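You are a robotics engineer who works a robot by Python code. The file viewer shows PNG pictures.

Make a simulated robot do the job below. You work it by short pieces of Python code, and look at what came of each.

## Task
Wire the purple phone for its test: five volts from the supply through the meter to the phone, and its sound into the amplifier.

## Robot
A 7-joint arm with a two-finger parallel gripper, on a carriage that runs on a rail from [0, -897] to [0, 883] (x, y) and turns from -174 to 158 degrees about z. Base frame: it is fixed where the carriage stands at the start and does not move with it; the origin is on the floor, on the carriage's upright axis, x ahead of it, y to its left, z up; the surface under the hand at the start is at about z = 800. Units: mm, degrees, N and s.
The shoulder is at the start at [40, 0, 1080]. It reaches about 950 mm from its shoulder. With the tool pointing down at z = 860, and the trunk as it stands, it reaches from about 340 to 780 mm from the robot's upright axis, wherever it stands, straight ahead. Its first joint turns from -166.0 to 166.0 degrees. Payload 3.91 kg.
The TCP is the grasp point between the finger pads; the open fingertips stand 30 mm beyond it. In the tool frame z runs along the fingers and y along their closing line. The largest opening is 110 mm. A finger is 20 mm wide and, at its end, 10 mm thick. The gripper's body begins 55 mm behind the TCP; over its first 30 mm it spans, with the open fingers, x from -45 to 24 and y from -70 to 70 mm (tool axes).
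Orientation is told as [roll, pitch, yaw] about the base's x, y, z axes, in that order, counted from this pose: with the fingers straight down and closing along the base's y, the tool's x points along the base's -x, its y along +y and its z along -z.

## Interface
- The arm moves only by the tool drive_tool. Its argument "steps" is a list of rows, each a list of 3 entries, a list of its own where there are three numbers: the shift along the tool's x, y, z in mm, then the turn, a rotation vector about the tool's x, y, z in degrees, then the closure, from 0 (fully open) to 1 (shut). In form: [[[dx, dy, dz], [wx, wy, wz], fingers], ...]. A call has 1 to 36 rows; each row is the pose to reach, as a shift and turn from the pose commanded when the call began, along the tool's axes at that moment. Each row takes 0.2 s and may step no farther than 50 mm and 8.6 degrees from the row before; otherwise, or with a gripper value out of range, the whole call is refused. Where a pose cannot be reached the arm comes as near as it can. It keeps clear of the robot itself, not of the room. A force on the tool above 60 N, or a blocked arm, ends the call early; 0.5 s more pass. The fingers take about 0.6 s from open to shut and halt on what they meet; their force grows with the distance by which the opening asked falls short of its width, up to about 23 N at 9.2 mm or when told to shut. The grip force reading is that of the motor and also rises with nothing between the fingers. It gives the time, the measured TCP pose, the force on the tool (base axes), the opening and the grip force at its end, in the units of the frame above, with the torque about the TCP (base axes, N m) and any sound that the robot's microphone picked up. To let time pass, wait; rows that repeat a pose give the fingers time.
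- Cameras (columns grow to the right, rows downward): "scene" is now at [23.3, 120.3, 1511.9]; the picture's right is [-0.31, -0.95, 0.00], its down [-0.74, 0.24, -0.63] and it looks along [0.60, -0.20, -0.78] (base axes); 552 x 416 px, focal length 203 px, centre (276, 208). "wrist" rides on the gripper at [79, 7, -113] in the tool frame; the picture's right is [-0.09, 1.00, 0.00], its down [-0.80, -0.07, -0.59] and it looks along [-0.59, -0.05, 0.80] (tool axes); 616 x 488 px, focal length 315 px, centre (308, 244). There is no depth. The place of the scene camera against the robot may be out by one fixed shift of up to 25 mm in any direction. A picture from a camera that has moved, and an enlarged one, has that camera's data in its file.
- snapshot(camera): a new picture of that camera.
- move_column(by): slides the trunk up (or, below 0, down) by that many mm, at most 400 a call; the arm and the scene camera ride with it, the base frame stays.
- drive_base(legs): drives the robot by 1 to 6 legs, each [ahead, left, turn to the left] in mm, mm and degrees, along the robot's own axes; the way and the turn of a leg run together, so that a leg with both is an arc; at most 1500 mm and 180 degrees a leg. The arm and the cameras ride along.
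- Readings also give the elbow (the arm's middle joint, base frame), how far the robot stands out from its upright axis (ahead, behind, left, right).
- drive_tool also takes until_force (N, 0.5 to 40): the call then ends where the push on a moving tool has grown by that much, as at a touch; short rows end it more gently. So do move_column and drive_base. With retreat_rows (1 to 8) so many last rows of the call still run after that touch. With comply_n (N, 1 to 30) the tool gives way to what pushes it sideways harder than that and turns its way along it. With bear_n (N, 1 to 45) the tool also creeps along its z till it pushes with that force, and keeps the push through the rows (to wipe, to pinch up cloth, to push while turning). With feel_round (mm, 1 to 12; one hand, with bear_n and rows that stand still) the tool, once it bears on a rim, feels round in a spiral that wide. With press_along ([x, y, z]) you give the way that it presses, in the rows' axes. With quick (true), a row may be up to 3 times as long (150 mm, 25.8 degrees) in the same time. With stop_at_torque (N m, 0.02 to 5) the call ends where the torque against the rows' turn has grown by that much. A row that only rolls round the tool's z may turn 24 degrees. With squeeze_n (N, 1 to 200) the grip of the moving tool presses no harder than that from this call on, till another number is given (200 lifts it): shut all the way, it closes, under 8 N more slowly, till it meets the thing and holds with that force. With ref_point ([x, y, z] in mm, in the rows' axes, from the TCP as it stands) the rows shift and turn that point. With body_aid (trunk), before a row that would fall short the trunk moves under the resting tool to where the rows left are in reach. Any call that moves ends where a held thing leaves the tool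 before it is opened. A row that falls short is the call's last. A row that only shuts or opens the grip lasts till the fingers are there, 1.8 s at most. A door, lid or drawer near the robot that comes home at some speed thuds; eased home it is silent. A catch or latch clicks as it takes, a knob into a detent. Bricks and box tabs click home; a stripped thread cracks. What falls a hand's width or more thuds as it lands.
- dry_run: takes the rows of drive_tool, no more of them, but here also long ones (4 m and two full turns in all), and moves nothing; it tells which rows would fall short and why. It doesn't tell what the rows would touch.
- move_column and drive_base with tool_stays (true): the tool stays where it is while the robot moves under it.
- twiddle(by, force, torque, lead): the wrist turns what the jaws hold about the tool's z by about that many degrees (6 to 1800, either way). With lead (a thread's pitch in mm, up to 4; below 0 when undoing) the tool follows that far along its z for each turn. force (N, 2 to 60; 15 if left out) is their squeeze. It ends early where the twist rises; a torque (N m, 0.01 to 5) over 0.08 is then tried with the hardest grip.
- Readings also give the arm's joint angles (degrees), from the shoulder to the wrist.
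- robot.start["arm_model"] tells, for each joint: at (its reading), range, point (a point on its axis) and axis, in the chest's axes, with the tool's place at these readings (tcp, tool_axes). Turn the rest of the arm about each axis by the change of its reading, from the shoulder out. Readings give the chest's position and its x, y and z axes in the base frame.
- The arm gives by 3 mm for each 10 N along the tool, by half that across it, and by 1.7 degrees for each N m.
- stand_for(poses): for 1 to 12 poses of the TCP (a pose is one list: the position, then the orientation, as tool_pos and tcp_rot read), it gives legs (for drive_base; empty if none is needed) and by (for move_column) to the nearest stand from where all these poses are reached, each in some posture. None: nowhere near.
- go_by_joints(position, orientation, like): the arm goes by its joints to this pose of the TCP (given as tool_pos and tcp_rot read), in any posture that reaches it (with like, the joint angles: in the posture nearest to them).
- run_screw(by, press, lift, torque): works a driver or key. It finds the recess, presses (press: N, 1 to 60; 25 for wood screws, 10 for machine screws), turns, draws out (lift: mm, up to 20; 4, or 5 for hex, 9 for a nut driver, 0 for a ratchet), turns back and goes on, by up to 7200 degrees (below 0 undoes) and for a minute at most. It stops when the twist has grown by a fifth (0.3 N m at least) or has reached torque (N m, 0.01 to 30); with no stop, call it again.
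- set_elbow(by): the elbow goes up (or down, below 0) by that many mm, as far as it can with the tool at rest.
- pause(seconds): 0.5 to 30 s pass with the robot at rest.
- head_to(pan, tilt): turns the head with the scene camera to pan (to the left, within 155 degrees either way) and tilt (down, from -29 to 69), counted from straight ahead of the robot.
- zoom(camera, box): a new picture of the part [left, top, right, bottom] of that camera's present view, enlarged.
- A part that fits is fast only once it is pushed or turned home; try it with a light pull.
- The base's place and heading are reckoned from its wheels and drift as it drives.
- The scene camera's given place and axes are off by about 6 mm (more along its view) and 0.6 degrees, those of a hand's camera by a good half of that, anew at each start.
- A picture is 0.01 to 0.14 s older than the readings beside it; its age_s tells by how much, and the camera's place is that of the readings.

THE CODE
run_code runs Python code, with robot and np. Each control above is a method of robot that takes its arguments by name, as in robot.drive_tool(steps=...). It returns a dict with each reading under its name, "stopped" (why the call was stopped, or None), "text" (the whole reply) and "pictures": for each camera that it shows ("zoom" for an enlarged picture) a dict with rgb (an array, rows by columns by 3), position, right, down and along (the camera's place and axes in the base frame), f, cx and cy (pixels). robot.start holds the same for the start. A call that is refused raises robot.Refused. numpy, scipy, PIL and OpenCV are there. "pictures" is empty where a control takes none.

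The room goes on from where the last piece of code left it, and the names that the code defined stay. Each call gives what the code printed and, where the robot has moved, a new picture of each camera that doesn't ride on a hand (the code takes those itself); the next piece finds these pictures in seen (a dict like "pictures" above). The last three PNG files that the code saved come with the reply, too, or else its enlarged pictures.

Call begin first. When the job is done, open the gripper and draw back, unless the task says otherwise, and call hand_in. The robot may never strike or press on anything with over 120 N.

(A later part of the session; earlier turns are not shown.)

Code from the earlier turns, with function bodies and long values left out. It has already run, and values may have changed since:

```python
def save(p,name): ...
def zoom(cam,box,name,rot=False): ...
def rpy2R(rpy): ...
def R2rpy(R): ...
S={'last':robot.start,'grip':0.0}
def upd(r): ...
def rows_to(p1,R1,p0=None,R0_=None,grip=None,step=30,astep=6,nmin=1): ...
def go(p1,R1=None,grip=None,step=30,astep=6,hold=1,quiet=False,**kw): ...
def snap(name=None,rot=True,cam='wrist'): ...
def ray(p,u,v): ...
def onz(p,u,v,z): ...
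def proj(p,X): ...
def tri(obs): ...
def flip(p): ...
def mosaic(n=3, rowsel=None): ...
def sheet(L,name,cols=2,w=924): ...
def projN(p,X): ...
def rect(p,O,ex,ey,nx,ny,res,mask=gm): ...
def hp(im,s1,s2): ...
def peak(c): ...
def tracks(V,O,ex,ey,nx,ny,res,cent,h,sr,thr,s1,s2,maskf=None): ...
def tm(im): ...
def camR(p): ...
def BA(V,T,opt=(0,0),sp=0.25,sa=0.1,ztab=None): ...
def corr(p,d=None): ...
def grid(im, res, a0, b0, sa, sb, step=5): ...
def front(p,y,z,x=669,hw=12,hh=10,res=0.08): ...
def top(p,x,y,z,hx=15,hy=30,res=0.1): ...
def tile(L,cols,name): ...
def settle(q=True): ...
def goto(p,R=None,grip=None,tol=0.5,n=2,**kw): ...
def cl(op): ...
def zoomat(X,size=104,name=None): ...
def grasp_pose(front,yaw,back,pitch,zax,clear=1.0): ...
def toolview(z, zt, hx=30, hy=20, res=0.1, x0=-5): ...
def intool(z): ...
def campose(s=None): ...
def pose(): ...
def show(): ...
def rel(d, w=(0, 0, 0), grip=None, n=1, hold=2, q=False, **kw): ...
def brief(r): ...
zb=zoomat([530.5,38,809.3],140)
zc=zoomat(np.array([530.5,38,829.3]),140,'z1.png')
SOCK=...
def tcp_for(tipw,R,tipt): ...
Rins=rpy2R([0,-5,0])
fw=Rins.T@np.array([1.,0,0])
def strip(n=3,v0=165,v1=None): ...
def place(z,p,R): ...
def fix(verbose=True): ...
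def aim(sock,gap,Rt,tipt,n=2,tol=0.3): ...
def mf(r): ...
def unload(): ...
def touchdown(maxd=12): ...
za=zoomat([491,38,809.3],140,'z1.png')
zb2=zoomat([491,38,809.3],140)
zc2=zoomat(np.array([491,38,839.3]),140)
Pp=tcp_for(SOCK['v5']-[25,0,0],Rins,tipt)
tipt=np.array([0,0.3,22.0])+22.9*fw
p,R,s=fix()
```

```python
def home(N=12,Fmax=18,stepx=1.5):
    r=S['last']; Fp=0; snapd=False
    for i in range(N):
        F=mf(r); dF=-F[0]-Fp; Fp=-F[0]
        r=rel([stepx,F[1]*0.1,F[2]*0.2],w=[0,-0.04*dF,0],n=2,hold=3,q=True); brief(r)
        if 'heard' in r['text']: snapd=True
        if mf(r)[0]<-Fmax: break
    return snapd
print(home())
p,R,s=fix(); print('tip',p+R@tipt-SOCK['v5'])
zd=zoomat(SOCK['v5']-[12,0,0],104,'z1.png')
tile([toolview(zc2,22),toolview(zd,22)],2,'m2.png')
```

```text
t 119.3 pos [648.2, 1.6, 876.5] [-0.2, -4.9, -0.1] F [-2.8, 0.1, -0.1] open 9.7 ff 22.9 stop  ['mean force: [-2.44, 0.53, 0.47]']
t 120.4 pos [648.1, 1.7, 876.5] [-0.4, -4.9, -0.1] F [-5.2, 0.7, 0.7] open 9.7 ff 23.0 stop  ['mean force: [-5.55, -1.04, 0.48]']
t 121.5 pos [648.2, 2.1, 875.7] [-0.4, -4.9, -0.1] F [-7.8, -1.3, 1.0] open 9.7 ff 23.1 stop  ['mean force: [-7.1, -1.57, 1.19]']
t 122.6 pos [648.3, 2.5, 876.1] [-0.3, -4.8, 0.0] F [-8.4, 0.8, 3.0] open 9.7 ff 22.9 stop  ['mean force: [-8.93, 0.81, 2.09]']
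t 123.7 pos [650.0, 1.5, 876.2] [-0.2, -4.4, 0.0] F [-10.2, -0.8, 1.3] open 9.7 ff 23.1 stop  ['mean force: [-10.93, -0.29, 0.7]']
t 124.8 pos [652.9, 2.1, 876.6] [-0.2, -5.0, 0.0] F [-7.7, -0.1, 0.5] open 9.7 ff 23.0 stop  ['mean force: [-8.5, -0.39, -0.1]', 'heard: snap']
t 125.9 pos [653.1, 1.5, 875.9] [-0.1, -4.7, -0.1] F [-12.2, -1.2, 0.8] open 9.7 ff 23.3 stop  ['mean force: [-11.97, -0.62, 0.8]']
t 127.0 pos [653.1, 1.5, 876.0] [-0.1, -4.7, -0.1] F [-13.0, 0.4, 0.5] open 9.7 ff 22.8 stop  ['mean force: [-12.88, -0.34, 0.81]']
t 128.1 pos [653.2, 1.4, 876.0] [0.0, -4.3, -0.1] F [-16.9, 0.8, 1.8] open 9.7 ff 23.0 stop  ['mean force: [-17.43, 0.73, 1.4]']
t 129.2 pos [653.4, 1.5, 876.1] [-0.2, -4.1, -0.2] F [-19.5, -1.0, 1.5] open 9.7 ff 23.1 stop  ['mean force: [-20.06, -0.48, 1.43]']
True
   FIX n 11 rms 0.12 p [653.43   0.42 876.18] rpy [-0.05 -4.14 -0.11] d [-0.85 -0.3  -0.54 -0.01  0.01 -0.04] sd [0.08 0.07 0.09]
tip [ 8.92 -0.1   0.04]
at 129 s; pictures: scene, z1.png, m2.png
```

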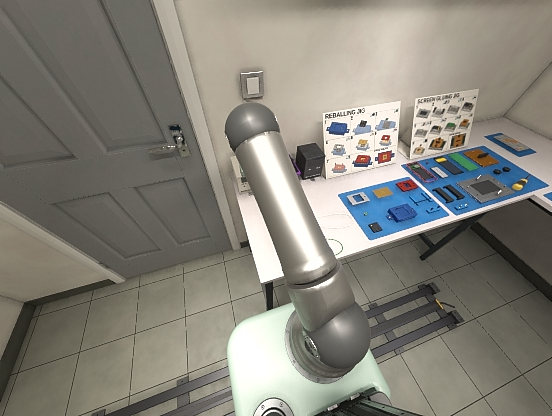

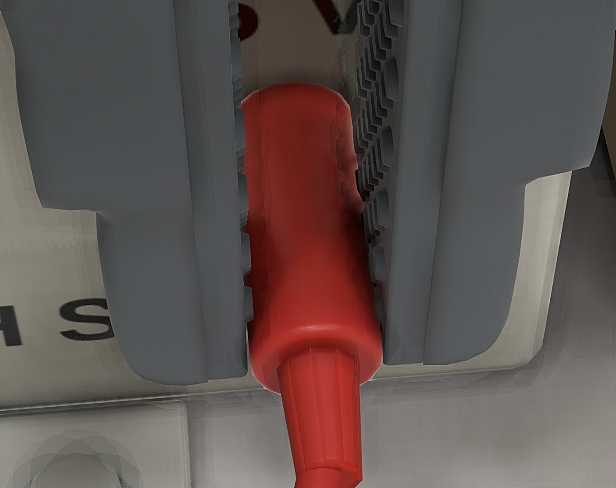

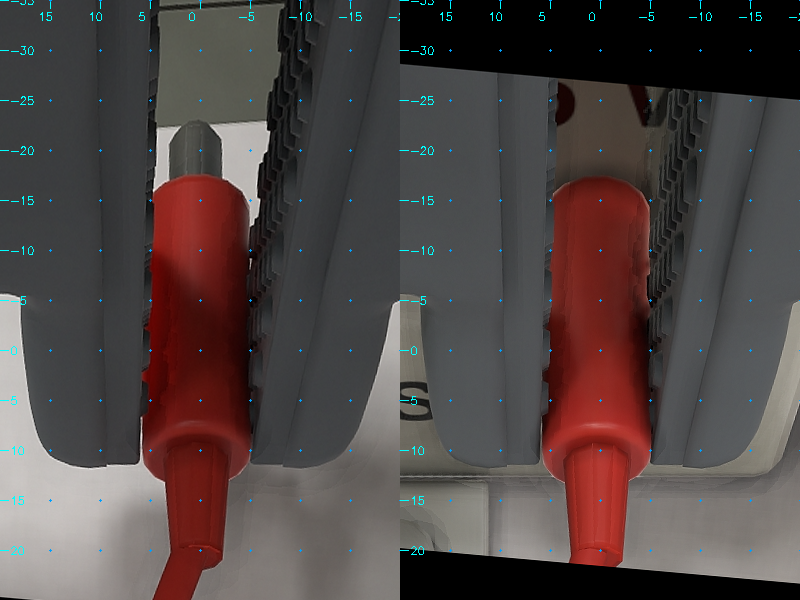

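```python
unload()
rel([0,0,0],grip=cl(22),hold=3,q=True)
rel([-5,0,45],n=5,q=True)
go([480,-150,980],[0,5,0],grip=cl(110)); settle()
vb=corr(mosaic(2)); save(flip(vb),'w2.png')
```

```text
t 130.3 pos [653.1, 1.5, 875.9] [-0.1, -4.8, -0.1] F [-9.6, -0.7, -2.3] open 9.7 ff 22.4 stop  ['mean force: [-9.7, -0.95, -2.22]']
t 131.4 pos [652.9, 1.5, 875.7] [-0.2, -5.2, -0.1] F [-2.3, -1.4, -0.8] open 9.7 ff 23.3 stop  ['mean force: [-2.66, -1.05, -1.98]']
t 132.5 pos [652.7, 1.5, 875.6] [-0.1, -5.5, -0.1] F [-0.5, 0.3, -3.3] open 9.7 ff 23.1 stop  ['mean force: [0.23, -0.09, -2.84]']
t 133.6 pos [652.4, 2.4, 877.2] [-0.3, -5.8, -0.1] F [2.3, -1.1, -0.1] open 9.7 ff 22.8 stop  ['mean force: [2.0, -0.28, -1.04]']
t 134.7 pos [652.5, 2.4, 877.2] [-0.3, -5.7, -0.1] F [-0.3, 0.2, -0.3] open 9.7 ff 22.2 stop  ['mean force: [0.33, -0.64, -0.28]']
t 139.6 pos [480.6, -151.2, 978.5] [0.2, 4.8, -0.1] F [-0.4, -0.6, 0.3] open 109.9 ff 0.1 stop  []
at 140 s; pictures: scene, w2.png
```

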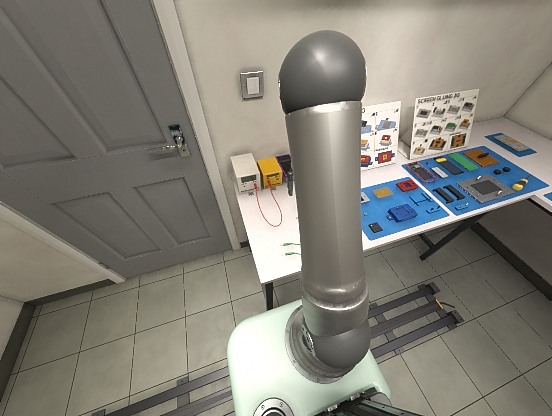

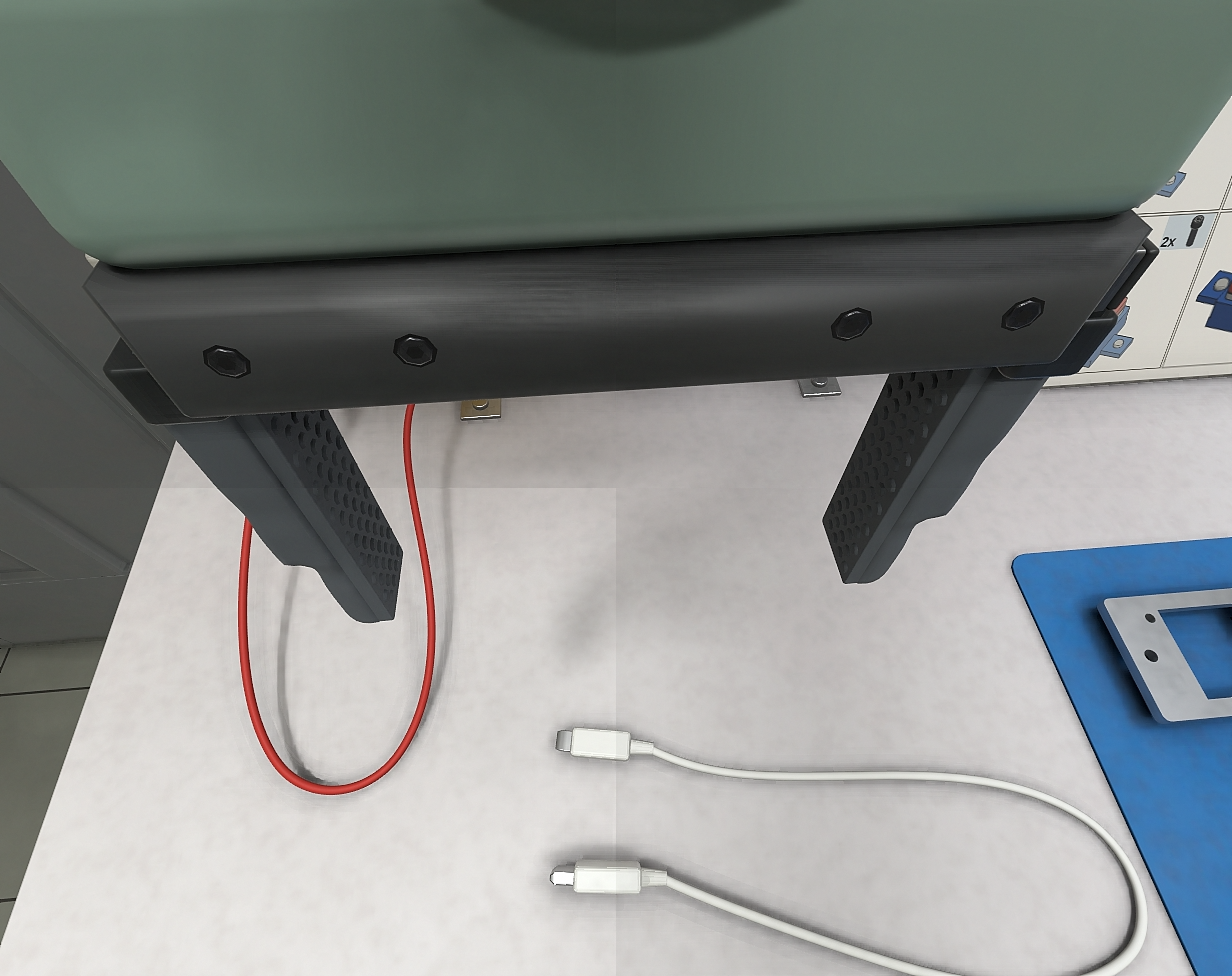

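```python
go([470,-145,900],[0,10,0]); settle()
zC1=zoomat([461,-143,807],104); zA1=zoomat([412,-143,812],104)
go([436,-130,890],[0,0,86]); settle()
zC2=zoomat([461,-143,807],104); zA2=zoomat([412,-143,812],104)
tile([flip(z)['rgb'] for z in (zC1,zC2,zA1,zA2)],2,'m.png')
tile([top(zC1,461,-143,807.3),top(zC2,461,-143,807.3),top(zA1,412,-143,819.8),top(zA2,412,-143,819.8)],2,'m2.png')
```

```text
t 141.1 pos [470.6, -144.7, 901.3] [0.0, 10.0, 0.2] F [-0.7, -0.9, -0.2] open 109.9 ff 0.0 stop  []
t 145.0 pos [435.4, -129.5, 890.1] [0.0, 0.0, 86.2] F [0.3, 0.0, -0.1] open 109.9 ff 0.0 stop  []
at 146 s; pictures: scene, m.png, m2.png
```

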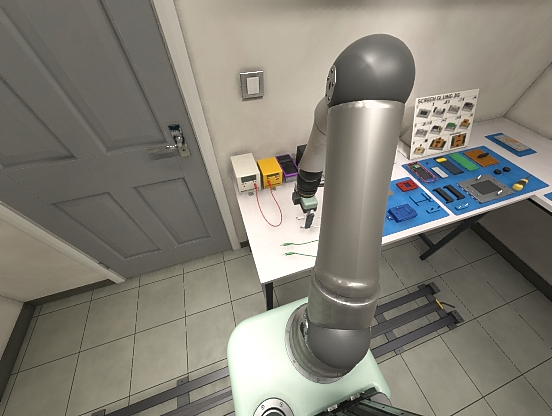

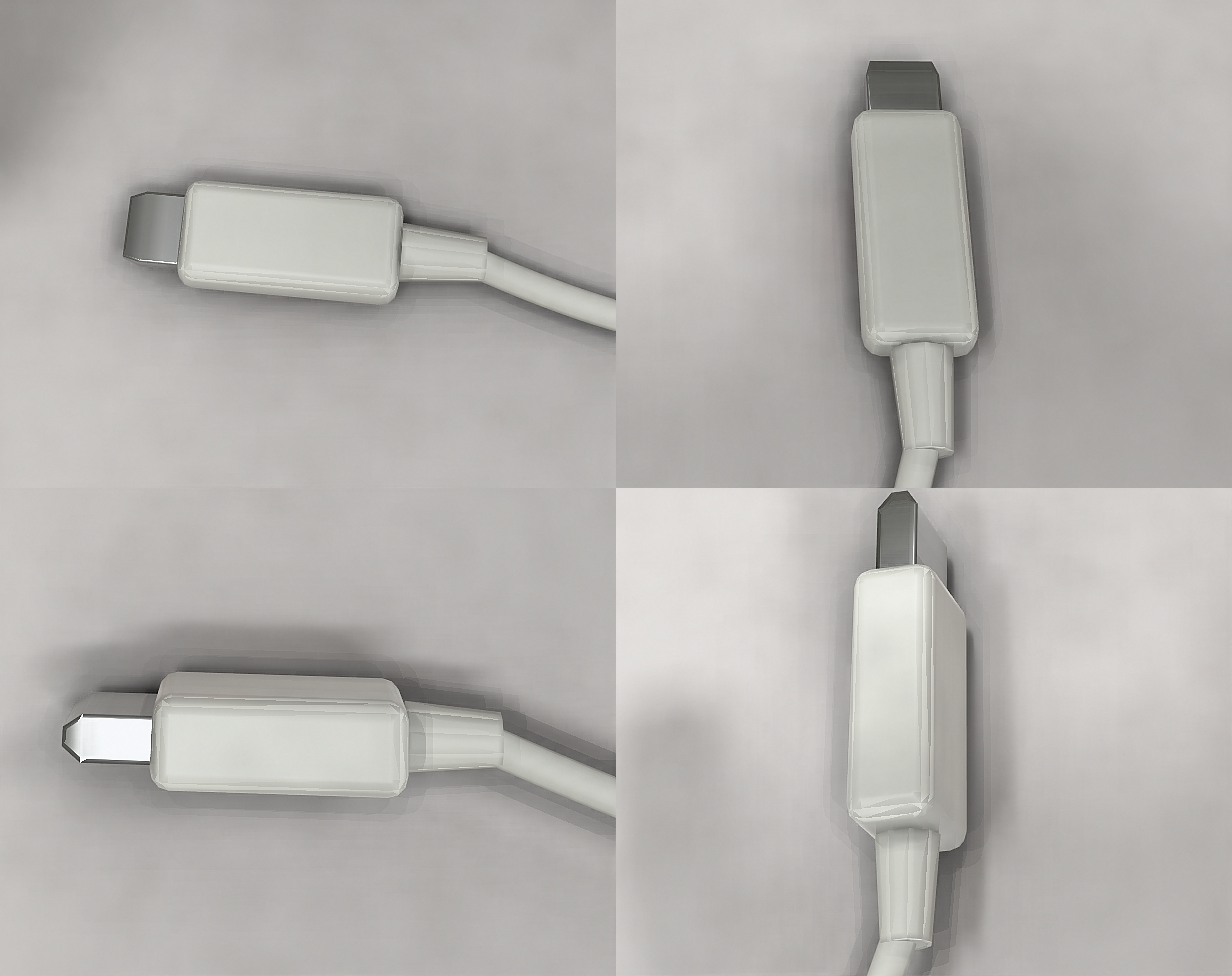

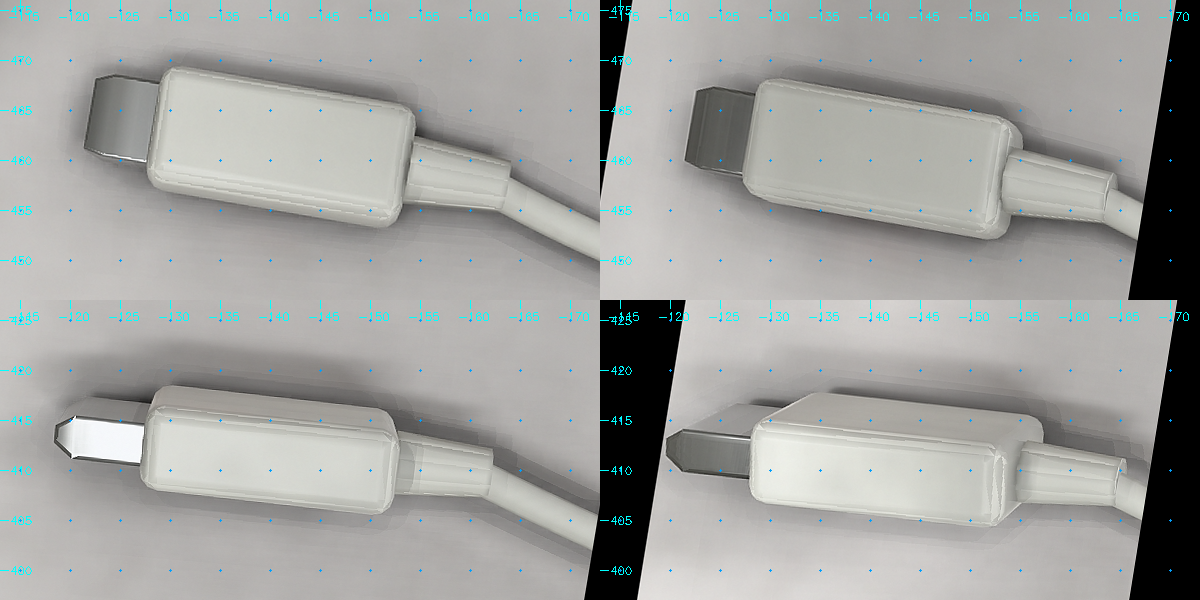

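```python
Rg=rpy2R([0,0,85]); n_=np.array([np.sin(np.radians(85)),-np.cos(np.radians(85)),0])
c=np.array([410.0,-140.5,841.3])
P=c+n_*(10-25)
go(P+[0,0,25],Rg,grip=cl(50)); go(P,Rg,step=6); show()
za=zoomat([410,-140,812],160,'z1.png')
rel(-n_*19,n=14,hold=3)
zb_=zoomat([400,-140,808],160,'z2.png')
```

```text
t 146.3 pos [395.6, -140.5, 867.1] [-0.4, 0.1, 85.0] F [-0.1, -0.8, -0.7] open 50.5 ff 0.0 stop  []
t 147.6 pos [394.2, -140.1, 841.2] [0.1, 0.0, 85.1] F [-0.5, 0.7, 0.2] open 50.5 ff 0.0 stop  []
   cam-TCP [ 394.29 -140.25  842.21] [ 0.14  0.05 85.13]
t 151.1 pos [375.8, -138.9, 840.3] [0.1, 0.0, 85.1] F [-0.7, -0.3, 0.4] open 50.5 ff 0.1 stop  ['mean force: [0.05, 0.15, 0.03]']
   cam-TCP [ 376.46 -138.28  840.35] [ 0.03  0.1  85.08]
at 151 s; pictures: scene, z1.png, z2.png
```

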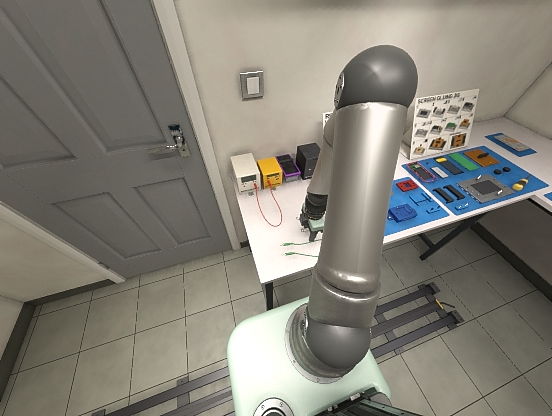

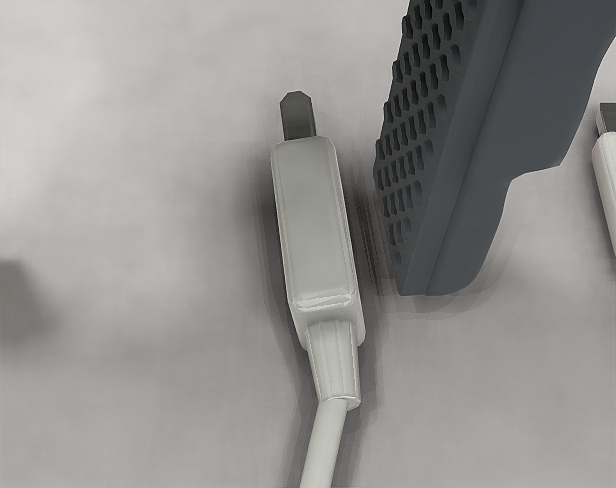

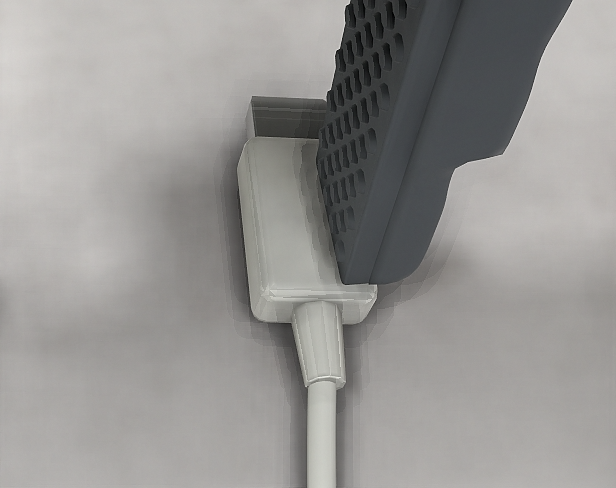

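```python
rel([0,0,30],n=3,q=True)
Rg=rpy2R([0,-10,81])
go([459.5,-147,865],Rg,grip=cl(28)); settle(); show()
za=zoomat([461,-143,807],120,'z1.png')
tile([top(za,461,-143,807.05)],1,'m.png')
sc=snap(cam='scene'); u,v=proj(sc,pose()[0]+[0,0,50]); print(u,v)
z=robot.zoom(camera='scene',box=[u-46,v-35,u+46,v+35])['pictures']['zoom']; save(z,'z2.png')
```

```text
t 153.4 pos [458.4, -147.9, 864.8] [0.1, -10.1, 80.8] F [-0.4, -0.1, -0.3] open 28.3 ff 0.0 stop  []
   cam-TCP [ 458.7  -149.04  864.03] [ -0.06 -10.07  80.79]
307.35811130455875 205.60049054517594
at 154 s; pictures: scene, z1.png, m.png, z2.png
```

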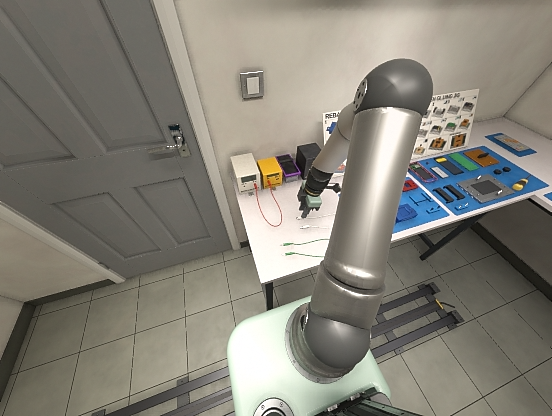

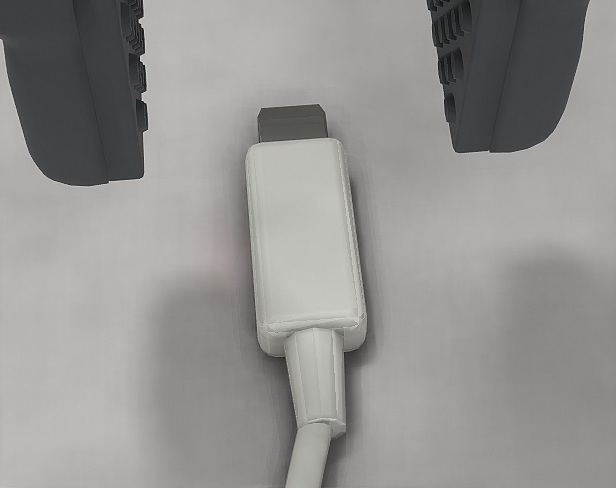

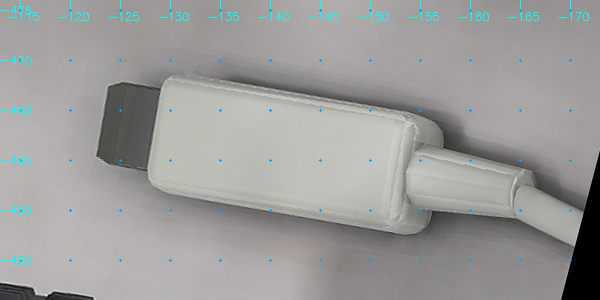

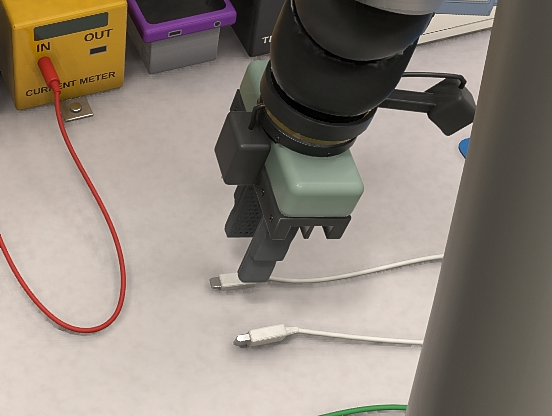

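```python
go([460.1,-146.2,838],[0,-5,81],step=8); show()
r=touchdown(11)
za=zoomat([461,-143,807],140,'z1.png')
tile([toolview(za,23.3)],1,'m2.png')
```

```text
t 155.3 pos [461.5, -144.1, 837.8] [0.4, -5.2, 80.7] F [-0.5, -0.7, 0.6] open 28.3 ff 0.1 stop  []
   cam-TCP [ 462.07 -144.74  838.01] [ 0.37 -5.04 80.71]
t 158.0 pos [461.3, -146.1, 831.0] [0.4, -5.2, 80.7] F [-1.0, -0.1, 1.0] open 28.3 ff 0.0 stop stopped in row 11: the force on the tool changed by as much as was asked; the commanded po []
   cam-TCP [ 461.33 -146.02  830.56] [ 0.35 -5.07 80.64]
at 158 s; pictures: scene, z1.png, m2.png
```

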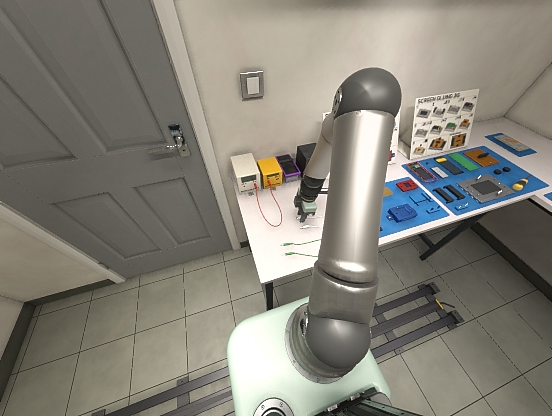

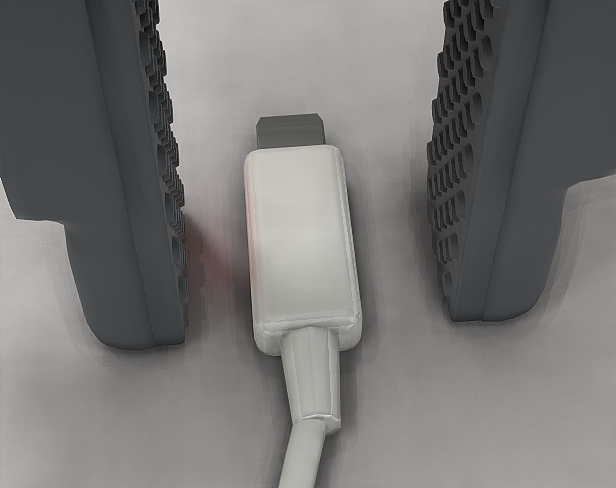

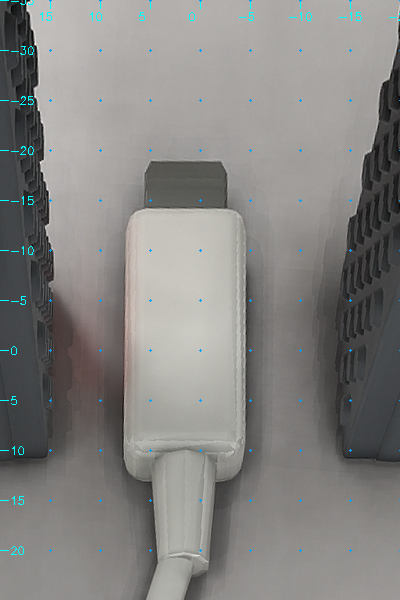

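```python
def plugview(z,pitch,h,f0=-22,f1=38,hy=20,res=0.1):
    R=rpy2R([0,pitch,0]); q=place(z,np.zeros(3),R)
    return grid(rect(q,[f1,hy,-h],[0,-1,0],[-1,0,0],int(2*hy/res),int((f1-f0)/res),res,None),res,hy,f1,-1,-1)
def fl(f,l,u=0):
    y=np.radians(S['last']['tcp_rot'][2]); return np.array([f*np.cos(y)-l*np.sin(y),f*np.sin(y)+l*np.cos(y),u])
rel(fl(-1.8,1.2,0.8),w=fl(-0.35,0,0),hold=3)
rel([0,0,0],grip=cl(16),hold=1,q=True)
z0=zoomat(pose()[0]+fl(8,0,-24),140)
r=rel([0,0,0],grip=1.0,hold=3)
zb=zoomat(pose()[0]+fl(8,0,-24),140)
rel([0,0,25],n=4)
zc=zoomat(pose()[0]+fl(8,0,-24),140,'z1.png')
tile([plugview(z,-5,24) for z in (z0,zb,zc)],3,'m2.png')
```

```text
t 158.9 pos [459.1, -146.2, 832.1] [0.0, -5.1, 80.8] F [1.0, -0.8, -0.1] open 28.3 ff 0.2 stop  ['mean force: [0.05, -0.26, 0.01]']
   cam-TCP [ 459.5  -146.15  832.5 ] [-0.06 -4.93 80.76]
t 160.9 pos [459.1, -146.2, 832.1] [0.0, -5.1, 80.8] F [-0.5, -0.4, 0.5] open 11.2 ff 23.4 stop  ['mean force: [0.16, -0.11, 0.17]']
   cam-TCP [ 459.49 -146.15  832.5 ] [-0.06 -4.93 80.76]
t 162.2 pos [461.0, -146.1, 856.7] [0.0, -5.1, 80.8] F [-0.3, -1.2, -0.2] open 11.2 ff 23.2 stop  ['mean force: [-0.46, -0.16, -0.09]']
   cam-TCP [ 459.73 -147.68  855.65] [-0.05 -5.03 80.74]
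at 162 s; pictures: scene, z1.png, m2.png
```

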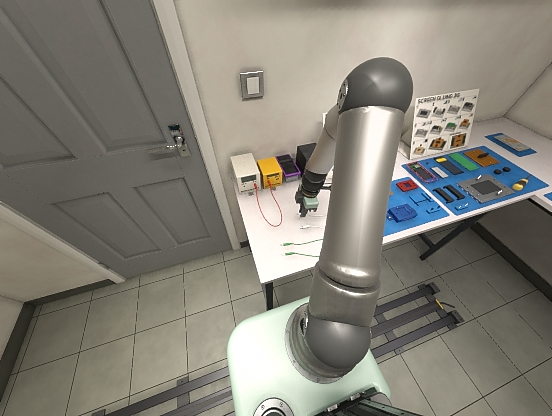

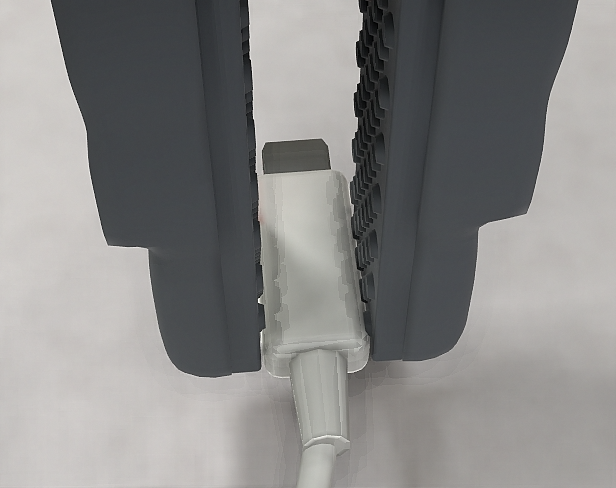

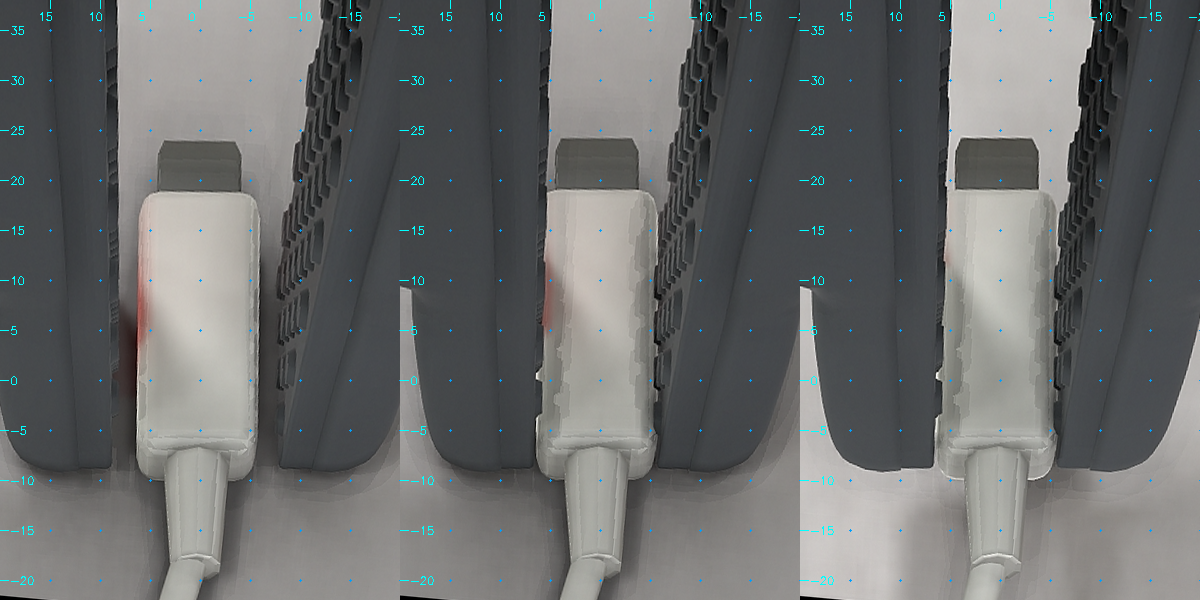

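```python
Rins=rpy2R([0,-5,0]); tipt=Rins.T@np.array([23.9,0.35,-24.25])
go([490,-150,885],[0,-5,60],step=12,astep=4)
Pp=tcp_for(SOCK['C']-[25,0,0],Rins,tipt); print(Pp)
go(Pp+[-20,0,5],Rins,step=10,astep=5)
go(Pp,Rins,step=10); settle(False)
save(flip(snap()),'w.png')
p,R,s=aim(SOCK['C'],3,Rins,tipt,n=1)
zd=zoomat(SOCK['C']-[10,0,0],120,'z1.png')
tile([plugview(z,-5,24) for z in (zc,zd)],2,'m2.png')
```

```text
t 163.9 pos [490.7, -148.8, 887.0] [-0.1, -5.1, 60.4] F [0.3, -1.2, -0.7] open 11.2 ff 22.6 stop  []
[ 619.8  -171.35  878.1 ]
t 166.9 pos [601.7, -170.9, 881.6] [-0.1, -5.3, -0.1] F [0.6, -0.4, -1.0] open 11.2 ff 23.2 stop  []
t 168.0 pos [618.5, -170.5, 877.1] [0.1, -4.7, -0.1] F [-0.7, 0.2, 0.1] open 11.2 ff 22.8 stop  []
t 168.5 pos [618.5, -171.2, 877.7] [0.0, -4.7, -0.1] F [0.7, 0.0, -0.2] open 11.2 ff 22.9 stop  ['mean force: [-0.15, 0.31, -0.56]']
   FIX n 16 rms 0.12 p [ 618.06 -171.09  877.66] rpy [ 0.06 -4.76 -0.18] d [ 0.1  -0.61  0.56  0.05 -0.02 -0.04] sd [0.08 0.1  0.08]
   tip err [23.84 -0.21  0.54] rot [-0.06 -0.24  0.17]
   FIX n 19 rms 0.14 p [ 641.15 -171.81  878.8 ] rpy [ 0.08 -4.78 -0.17] d [-1.37 -0.06  0.75  0.02 -0.    0.  ] sd [0.06 0.07 0.05]
   tip err [ 0.74  0.49 -0.61] rot [-0.08 -0.22  0.16]
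at 170 s; pictures: scene, w.png, z1.png, m2.png
```

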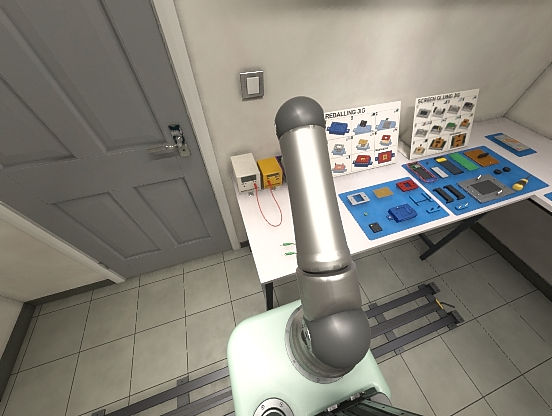

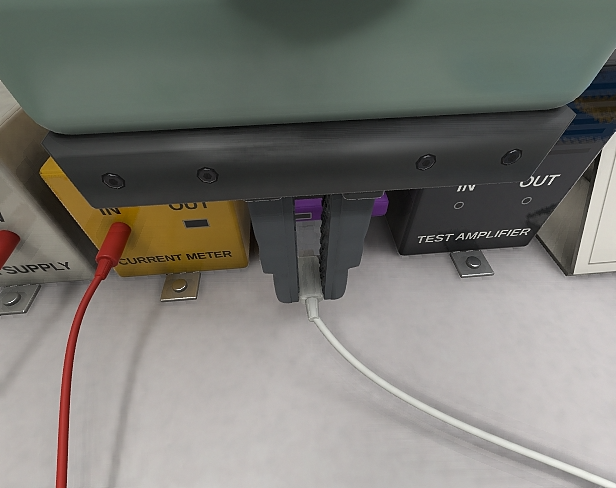

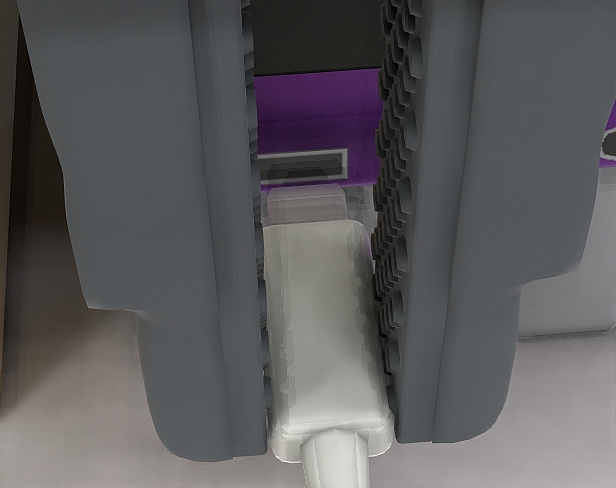

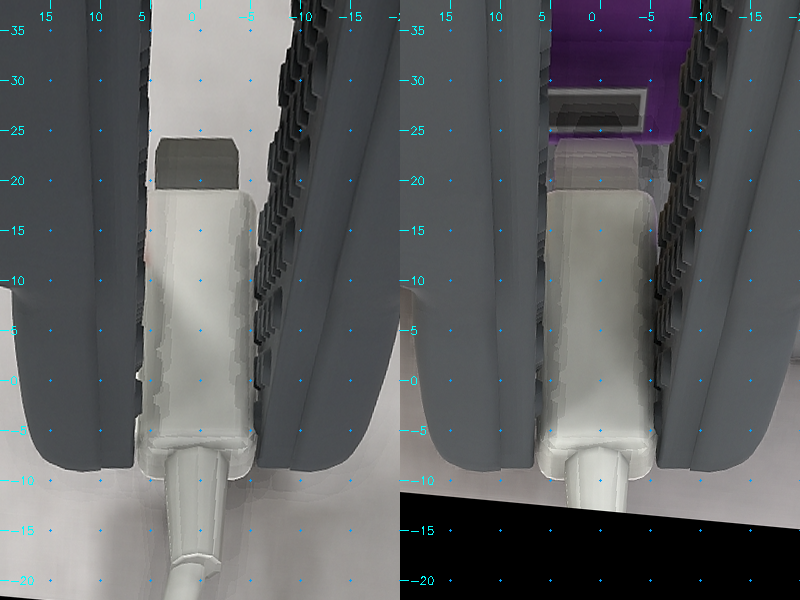

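```python
rel([2,0.5,-0.6],n=2,hold=3,q=True)
p,R,s=fix(); e=p+R@tipt-SOCK['C']; print('tip',e)
r=rel([6,-e[1]*0.5,-e[2]*0.5],n=8,hold=2,until_force=4)
p,R,s=fix(); print('tip',p+R@tipt-SOCK['C'])
zd=zoomat(SOCK['C']-[10,0,0],104,'z1.png')
tile([plugview(z,-5,24) for z in (zc,zd)],2,'m2.png')
```

```text
FIX n 19 rms 0.17 p [ 643.07 -171.18  877.86] rpy [ 0.06 -4.79 -0.17] d [-1.29 -0.38 -0.64  0.1   0.01 -0.01] sd [0.06 0.07 0.05]
tip [-1.82  0.13 -0.33]
t 173.0 pos [646.6, -170.9, 876.9] [0.0, -4.7, -0.1] F [0.0, -0.2, -0.5] open 11.2 ff 23.0 stop stopped in row 7: the force on the tool changed by as much as was asked; the commanded pos []
   cam-TCP [ 648.01 -170.66  878.09] [ 0.02 -4.6  -0.07]
   FIX n 19 rms 0.17 p [ 646.17 -171.52  878.27] rpy [ 0.08 -4.61 -0.16] d [-1.84 -0.86  0.18  0.06 -0.01 -0.09] sd [0.06 0.07 0.05]
tip [ 1.21 -0.2   0.01]
at 173 s; pictures: scene, z1.png, m2.png
```

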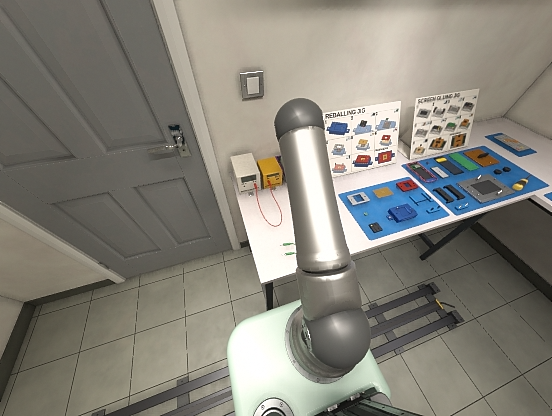

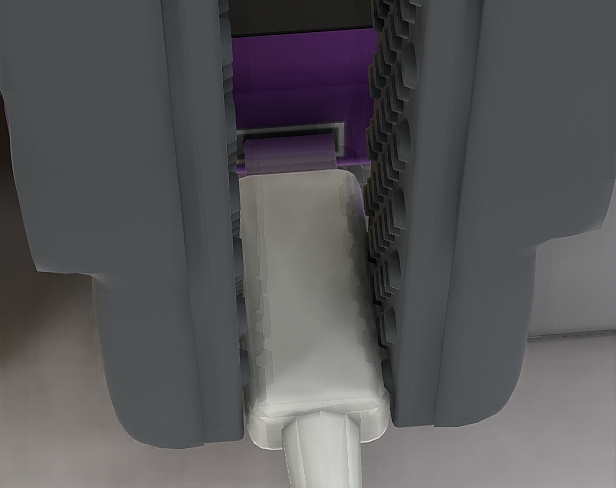

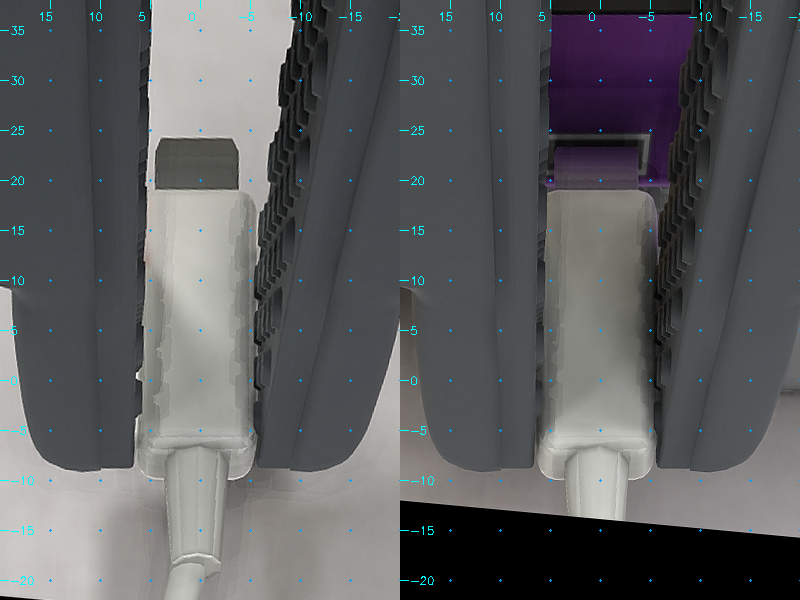

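```python
print(home(N=6,Fmax=15))
p,R,s=fix(); print('tip',p+R@tipt-SOCK['C'])
zd=zoomat(SOCK['C']-[12,0,0],104,'z1.png')
tile([plugview(z,-5,24) for z in (zc,zd)],2,'m2.png')
```

```text
t 174.0 pos [646.9, -170.9, 876.9] [0.0, -4.6, 0.2] F [-5.1, 0.6, 1.0] open 11.2 ff 23.2 stop  ['mean force: [-5.2, 0.16, 0.71]']
t 175.1 pos [647.6, -170.2, 879.2] [0.0, -4.5, 0.2] F [-7.1, 0.0, 0.2] open 11.2 ff 23.0 stop  ['mean force: [-7.35, 0.53, 1.02]']
t 176.2 pos [648.1, -170.1, 879.0] [-0.2, -4.9, 0.3] F [-6.7, 0.5, 0.3] open 11.2 ff 22.7 stop  ['mean force: [-6.77, 0.1, 0.3]']
t 177.3 pos [648.9, -171.1, 878.9] [-0.3, -4.7, 0.2] F [-11.2, -0.2, 0.8] open 11.2 ff 22.9 stop  ['mean force: [-10.51, -0.09, 1.18]']
t 178.4 pos [651.1, -169.8, 878.6] [-0.2, -4.7, 0.2] F [-8.7, -0.7, -0.6] open 11.2 ff 23.7 stop  ['mean force: [-8.76, -0.42, -1.92]']
t 179.5 pos [652.1, -171.2, 878.5] [-0.3, -4.7, 0.2] F [-8.9, -1.3, -1.6] open 11.2 ff 23.1 stop  ['mean force: [-8.95, -0.27, -1.42]', 'heard: snap']
True
   FIX n 18 rms 0.17 p [ 651.28 -171.49  878.24] rpy [-0.25 -4.61  0.17] d [-0.52 -1.04  0.04 -0.02 -0.02  0.03] sd [0.06 0.06 0.04]
tip [ 6.32 -0.18 -0.02]
at 180 s; pictures: scene, z1.png, m2.png
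```

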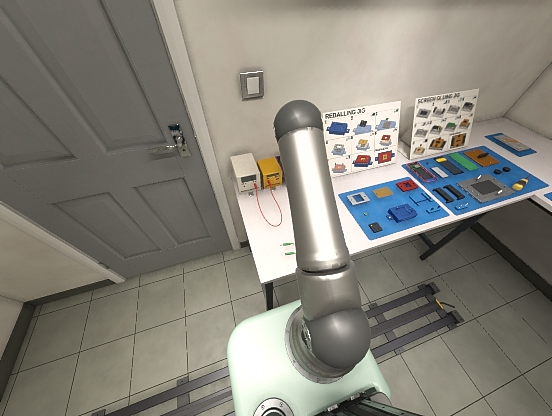

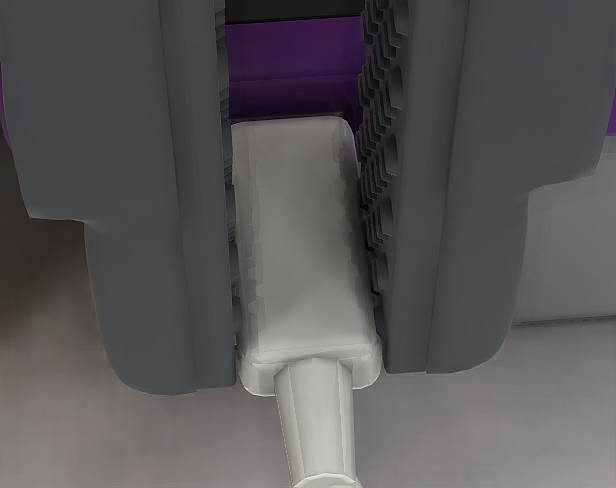

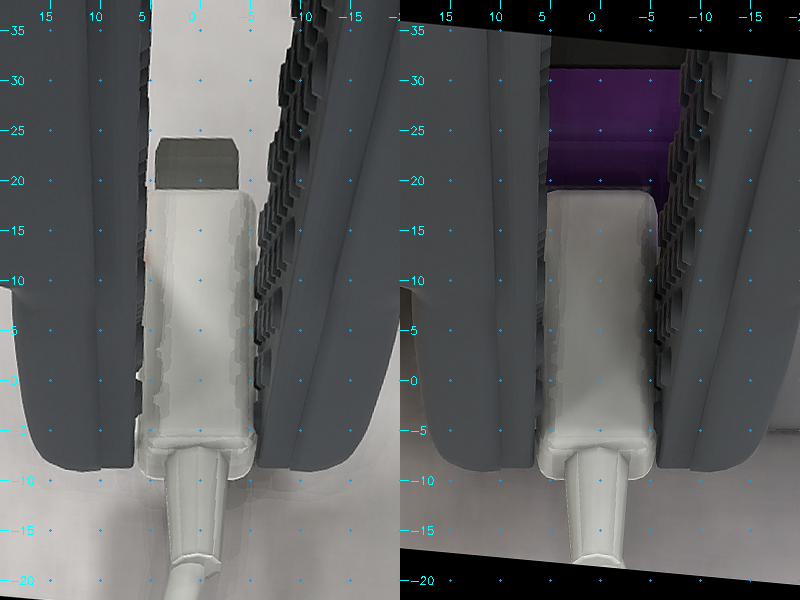

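```python
for i in range(4):
    r=rel([1.2,0,mf(S['last'])[2]*0.15],n=2,hold=3,q=True); brief(r)
    if mf(r)[0]<-15: break
p,R,s=fix(); print('tip',p+R@tipt-SOCK['C'])
unload()
rel([0,0,0],grip=cl(22),hold=3,q=True)
rel([-10,0,45],n=5,q=True)
go([470,-170,990],[0,8,0],grip=cl(110)); settle()
vb=corr(mosaic(2)); save(flip(vb),'w2.png')
```

```text
t 180.6 pos [651.7, -170.6, 878.2] [-0.2, -4.7, 0.2] F [-12.0, 0.1, 0.9] open 11.2 ff 23.1 stop  ['mean force: [-11.99, -0.27, 1.31]']
t 181.7 pos [651.9, -170.6, 878.4] [-0.1, -4.4, 0.2] F [-15.0, 0.1, -0.5] open 11.2 ff 23.4 stop  ['mean force: [-15.02, 0.86, 0.07]']
   FIX n 18 rms 0.15 p [ 652.04 -171.54  878.4 ] rpy [-0.1  -4.18  0.17] d [-0.62  0.25 -0.07  0.01  0.   -0.05] sd [0.05 0.06 0.04]
tip [ 6.89 -0.17 -0.04]
t 182.8 pos [651.6, -170.6, 878.1] [-0.3, -5.0, 0.2] F [-5.1, 0.4, -0.9] open 11.2 ff 22.9 stop  ['mean force: [-6.17, 0.06, -0.26]']
t 183.9 pos [651.5, -170.5, 878.1] [-0.3, -5.1, 0.2] F [-3.5, -1.2, -3.0] open 11.2 ff 23.5 stop  ['mean force: [-3.21, -0.96, -2.25]']
t 185.0 pos [651.4, -170.6, 878.0] [-0.3, -5.5, 0.2] F [-1.1, -0.7, -0.3] open 11.2 ff 22.8 stop  ['mean force: [0.05, -0.25, -0.48]']
t 189.6 pos [468.1, -168.2, 989.1] [0.2, 7.7, 0.2] F [0.3, -0.3, 1.1] open 110.0 ff 0.0 stop  []
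at 190 s; pictures: scene, w2.png
```

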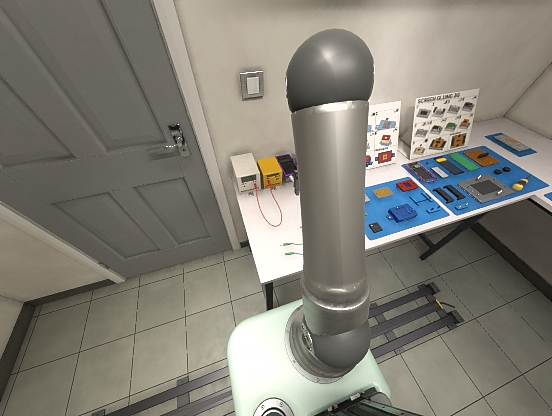

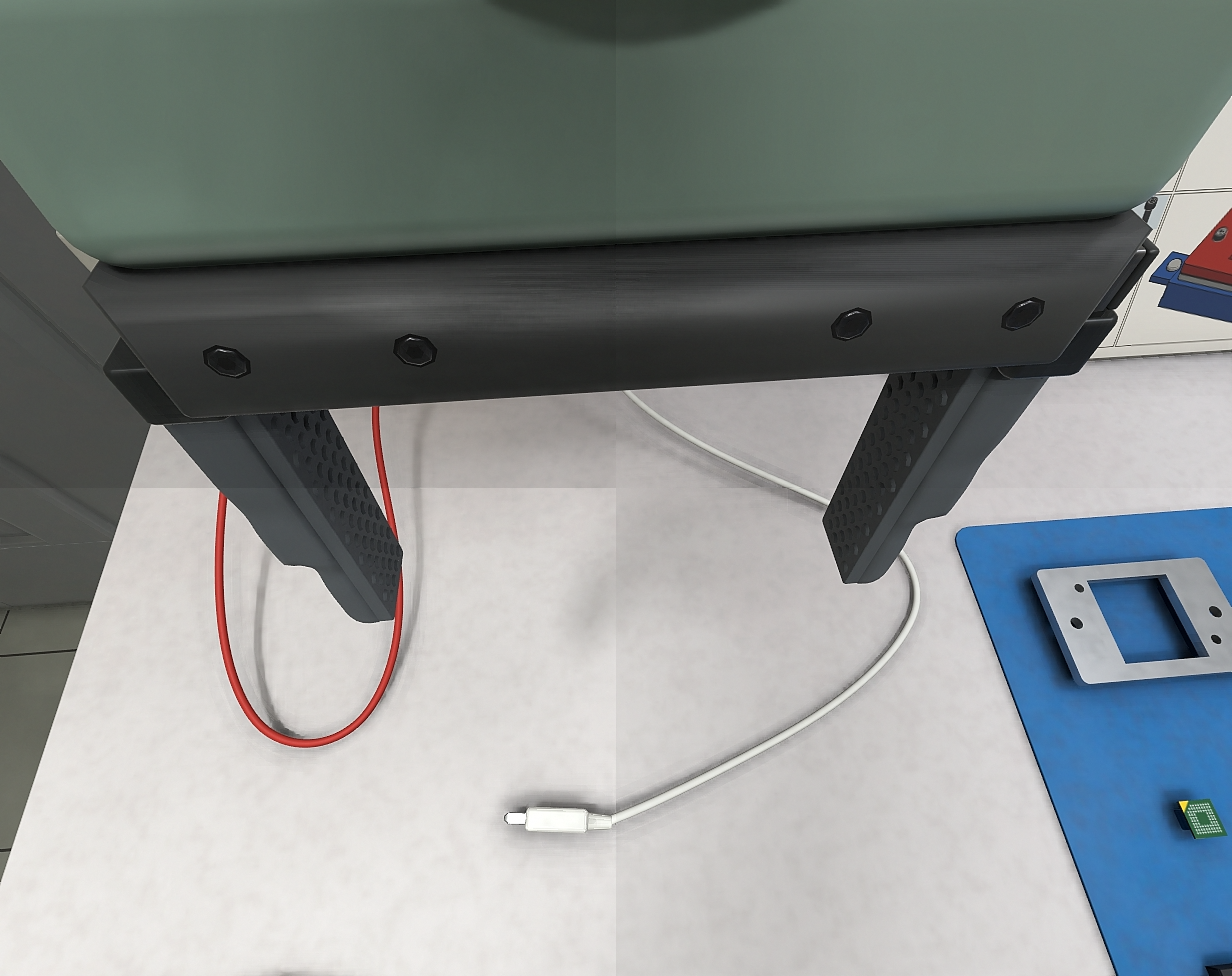

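```python
c=onz(vb,1232-557,976-820,819.8); t=onz(vb,1232-505,976-818,815); print(c,t)
go([c[0]+10,c[1],872],[0,0,85],grip=cl(50)); settle(); show()
za=zoomat([c[0],c[1],812],140,'z1.png')
tile([top(vb,c[0],c[1],819.8),top(za,c[0],c[1],819.8)],1,'m.png')
```

```text
[ 414.61 -140.36  819.8 ] [ 417.3  -118.37  815.  ]
t 193.8 pos [424.9, -141.6, 872.9] [0.1, 0.0, 84.8] F [0.4, 0.1, 0.2] open 49.8 ff 0.0 stop  []
   cam-TCP [ 422.68 -142.49  873.73] [ 0.02 -0.03 84.8 ]
at 194 s; pictures: scene, z1.png, m.png
```

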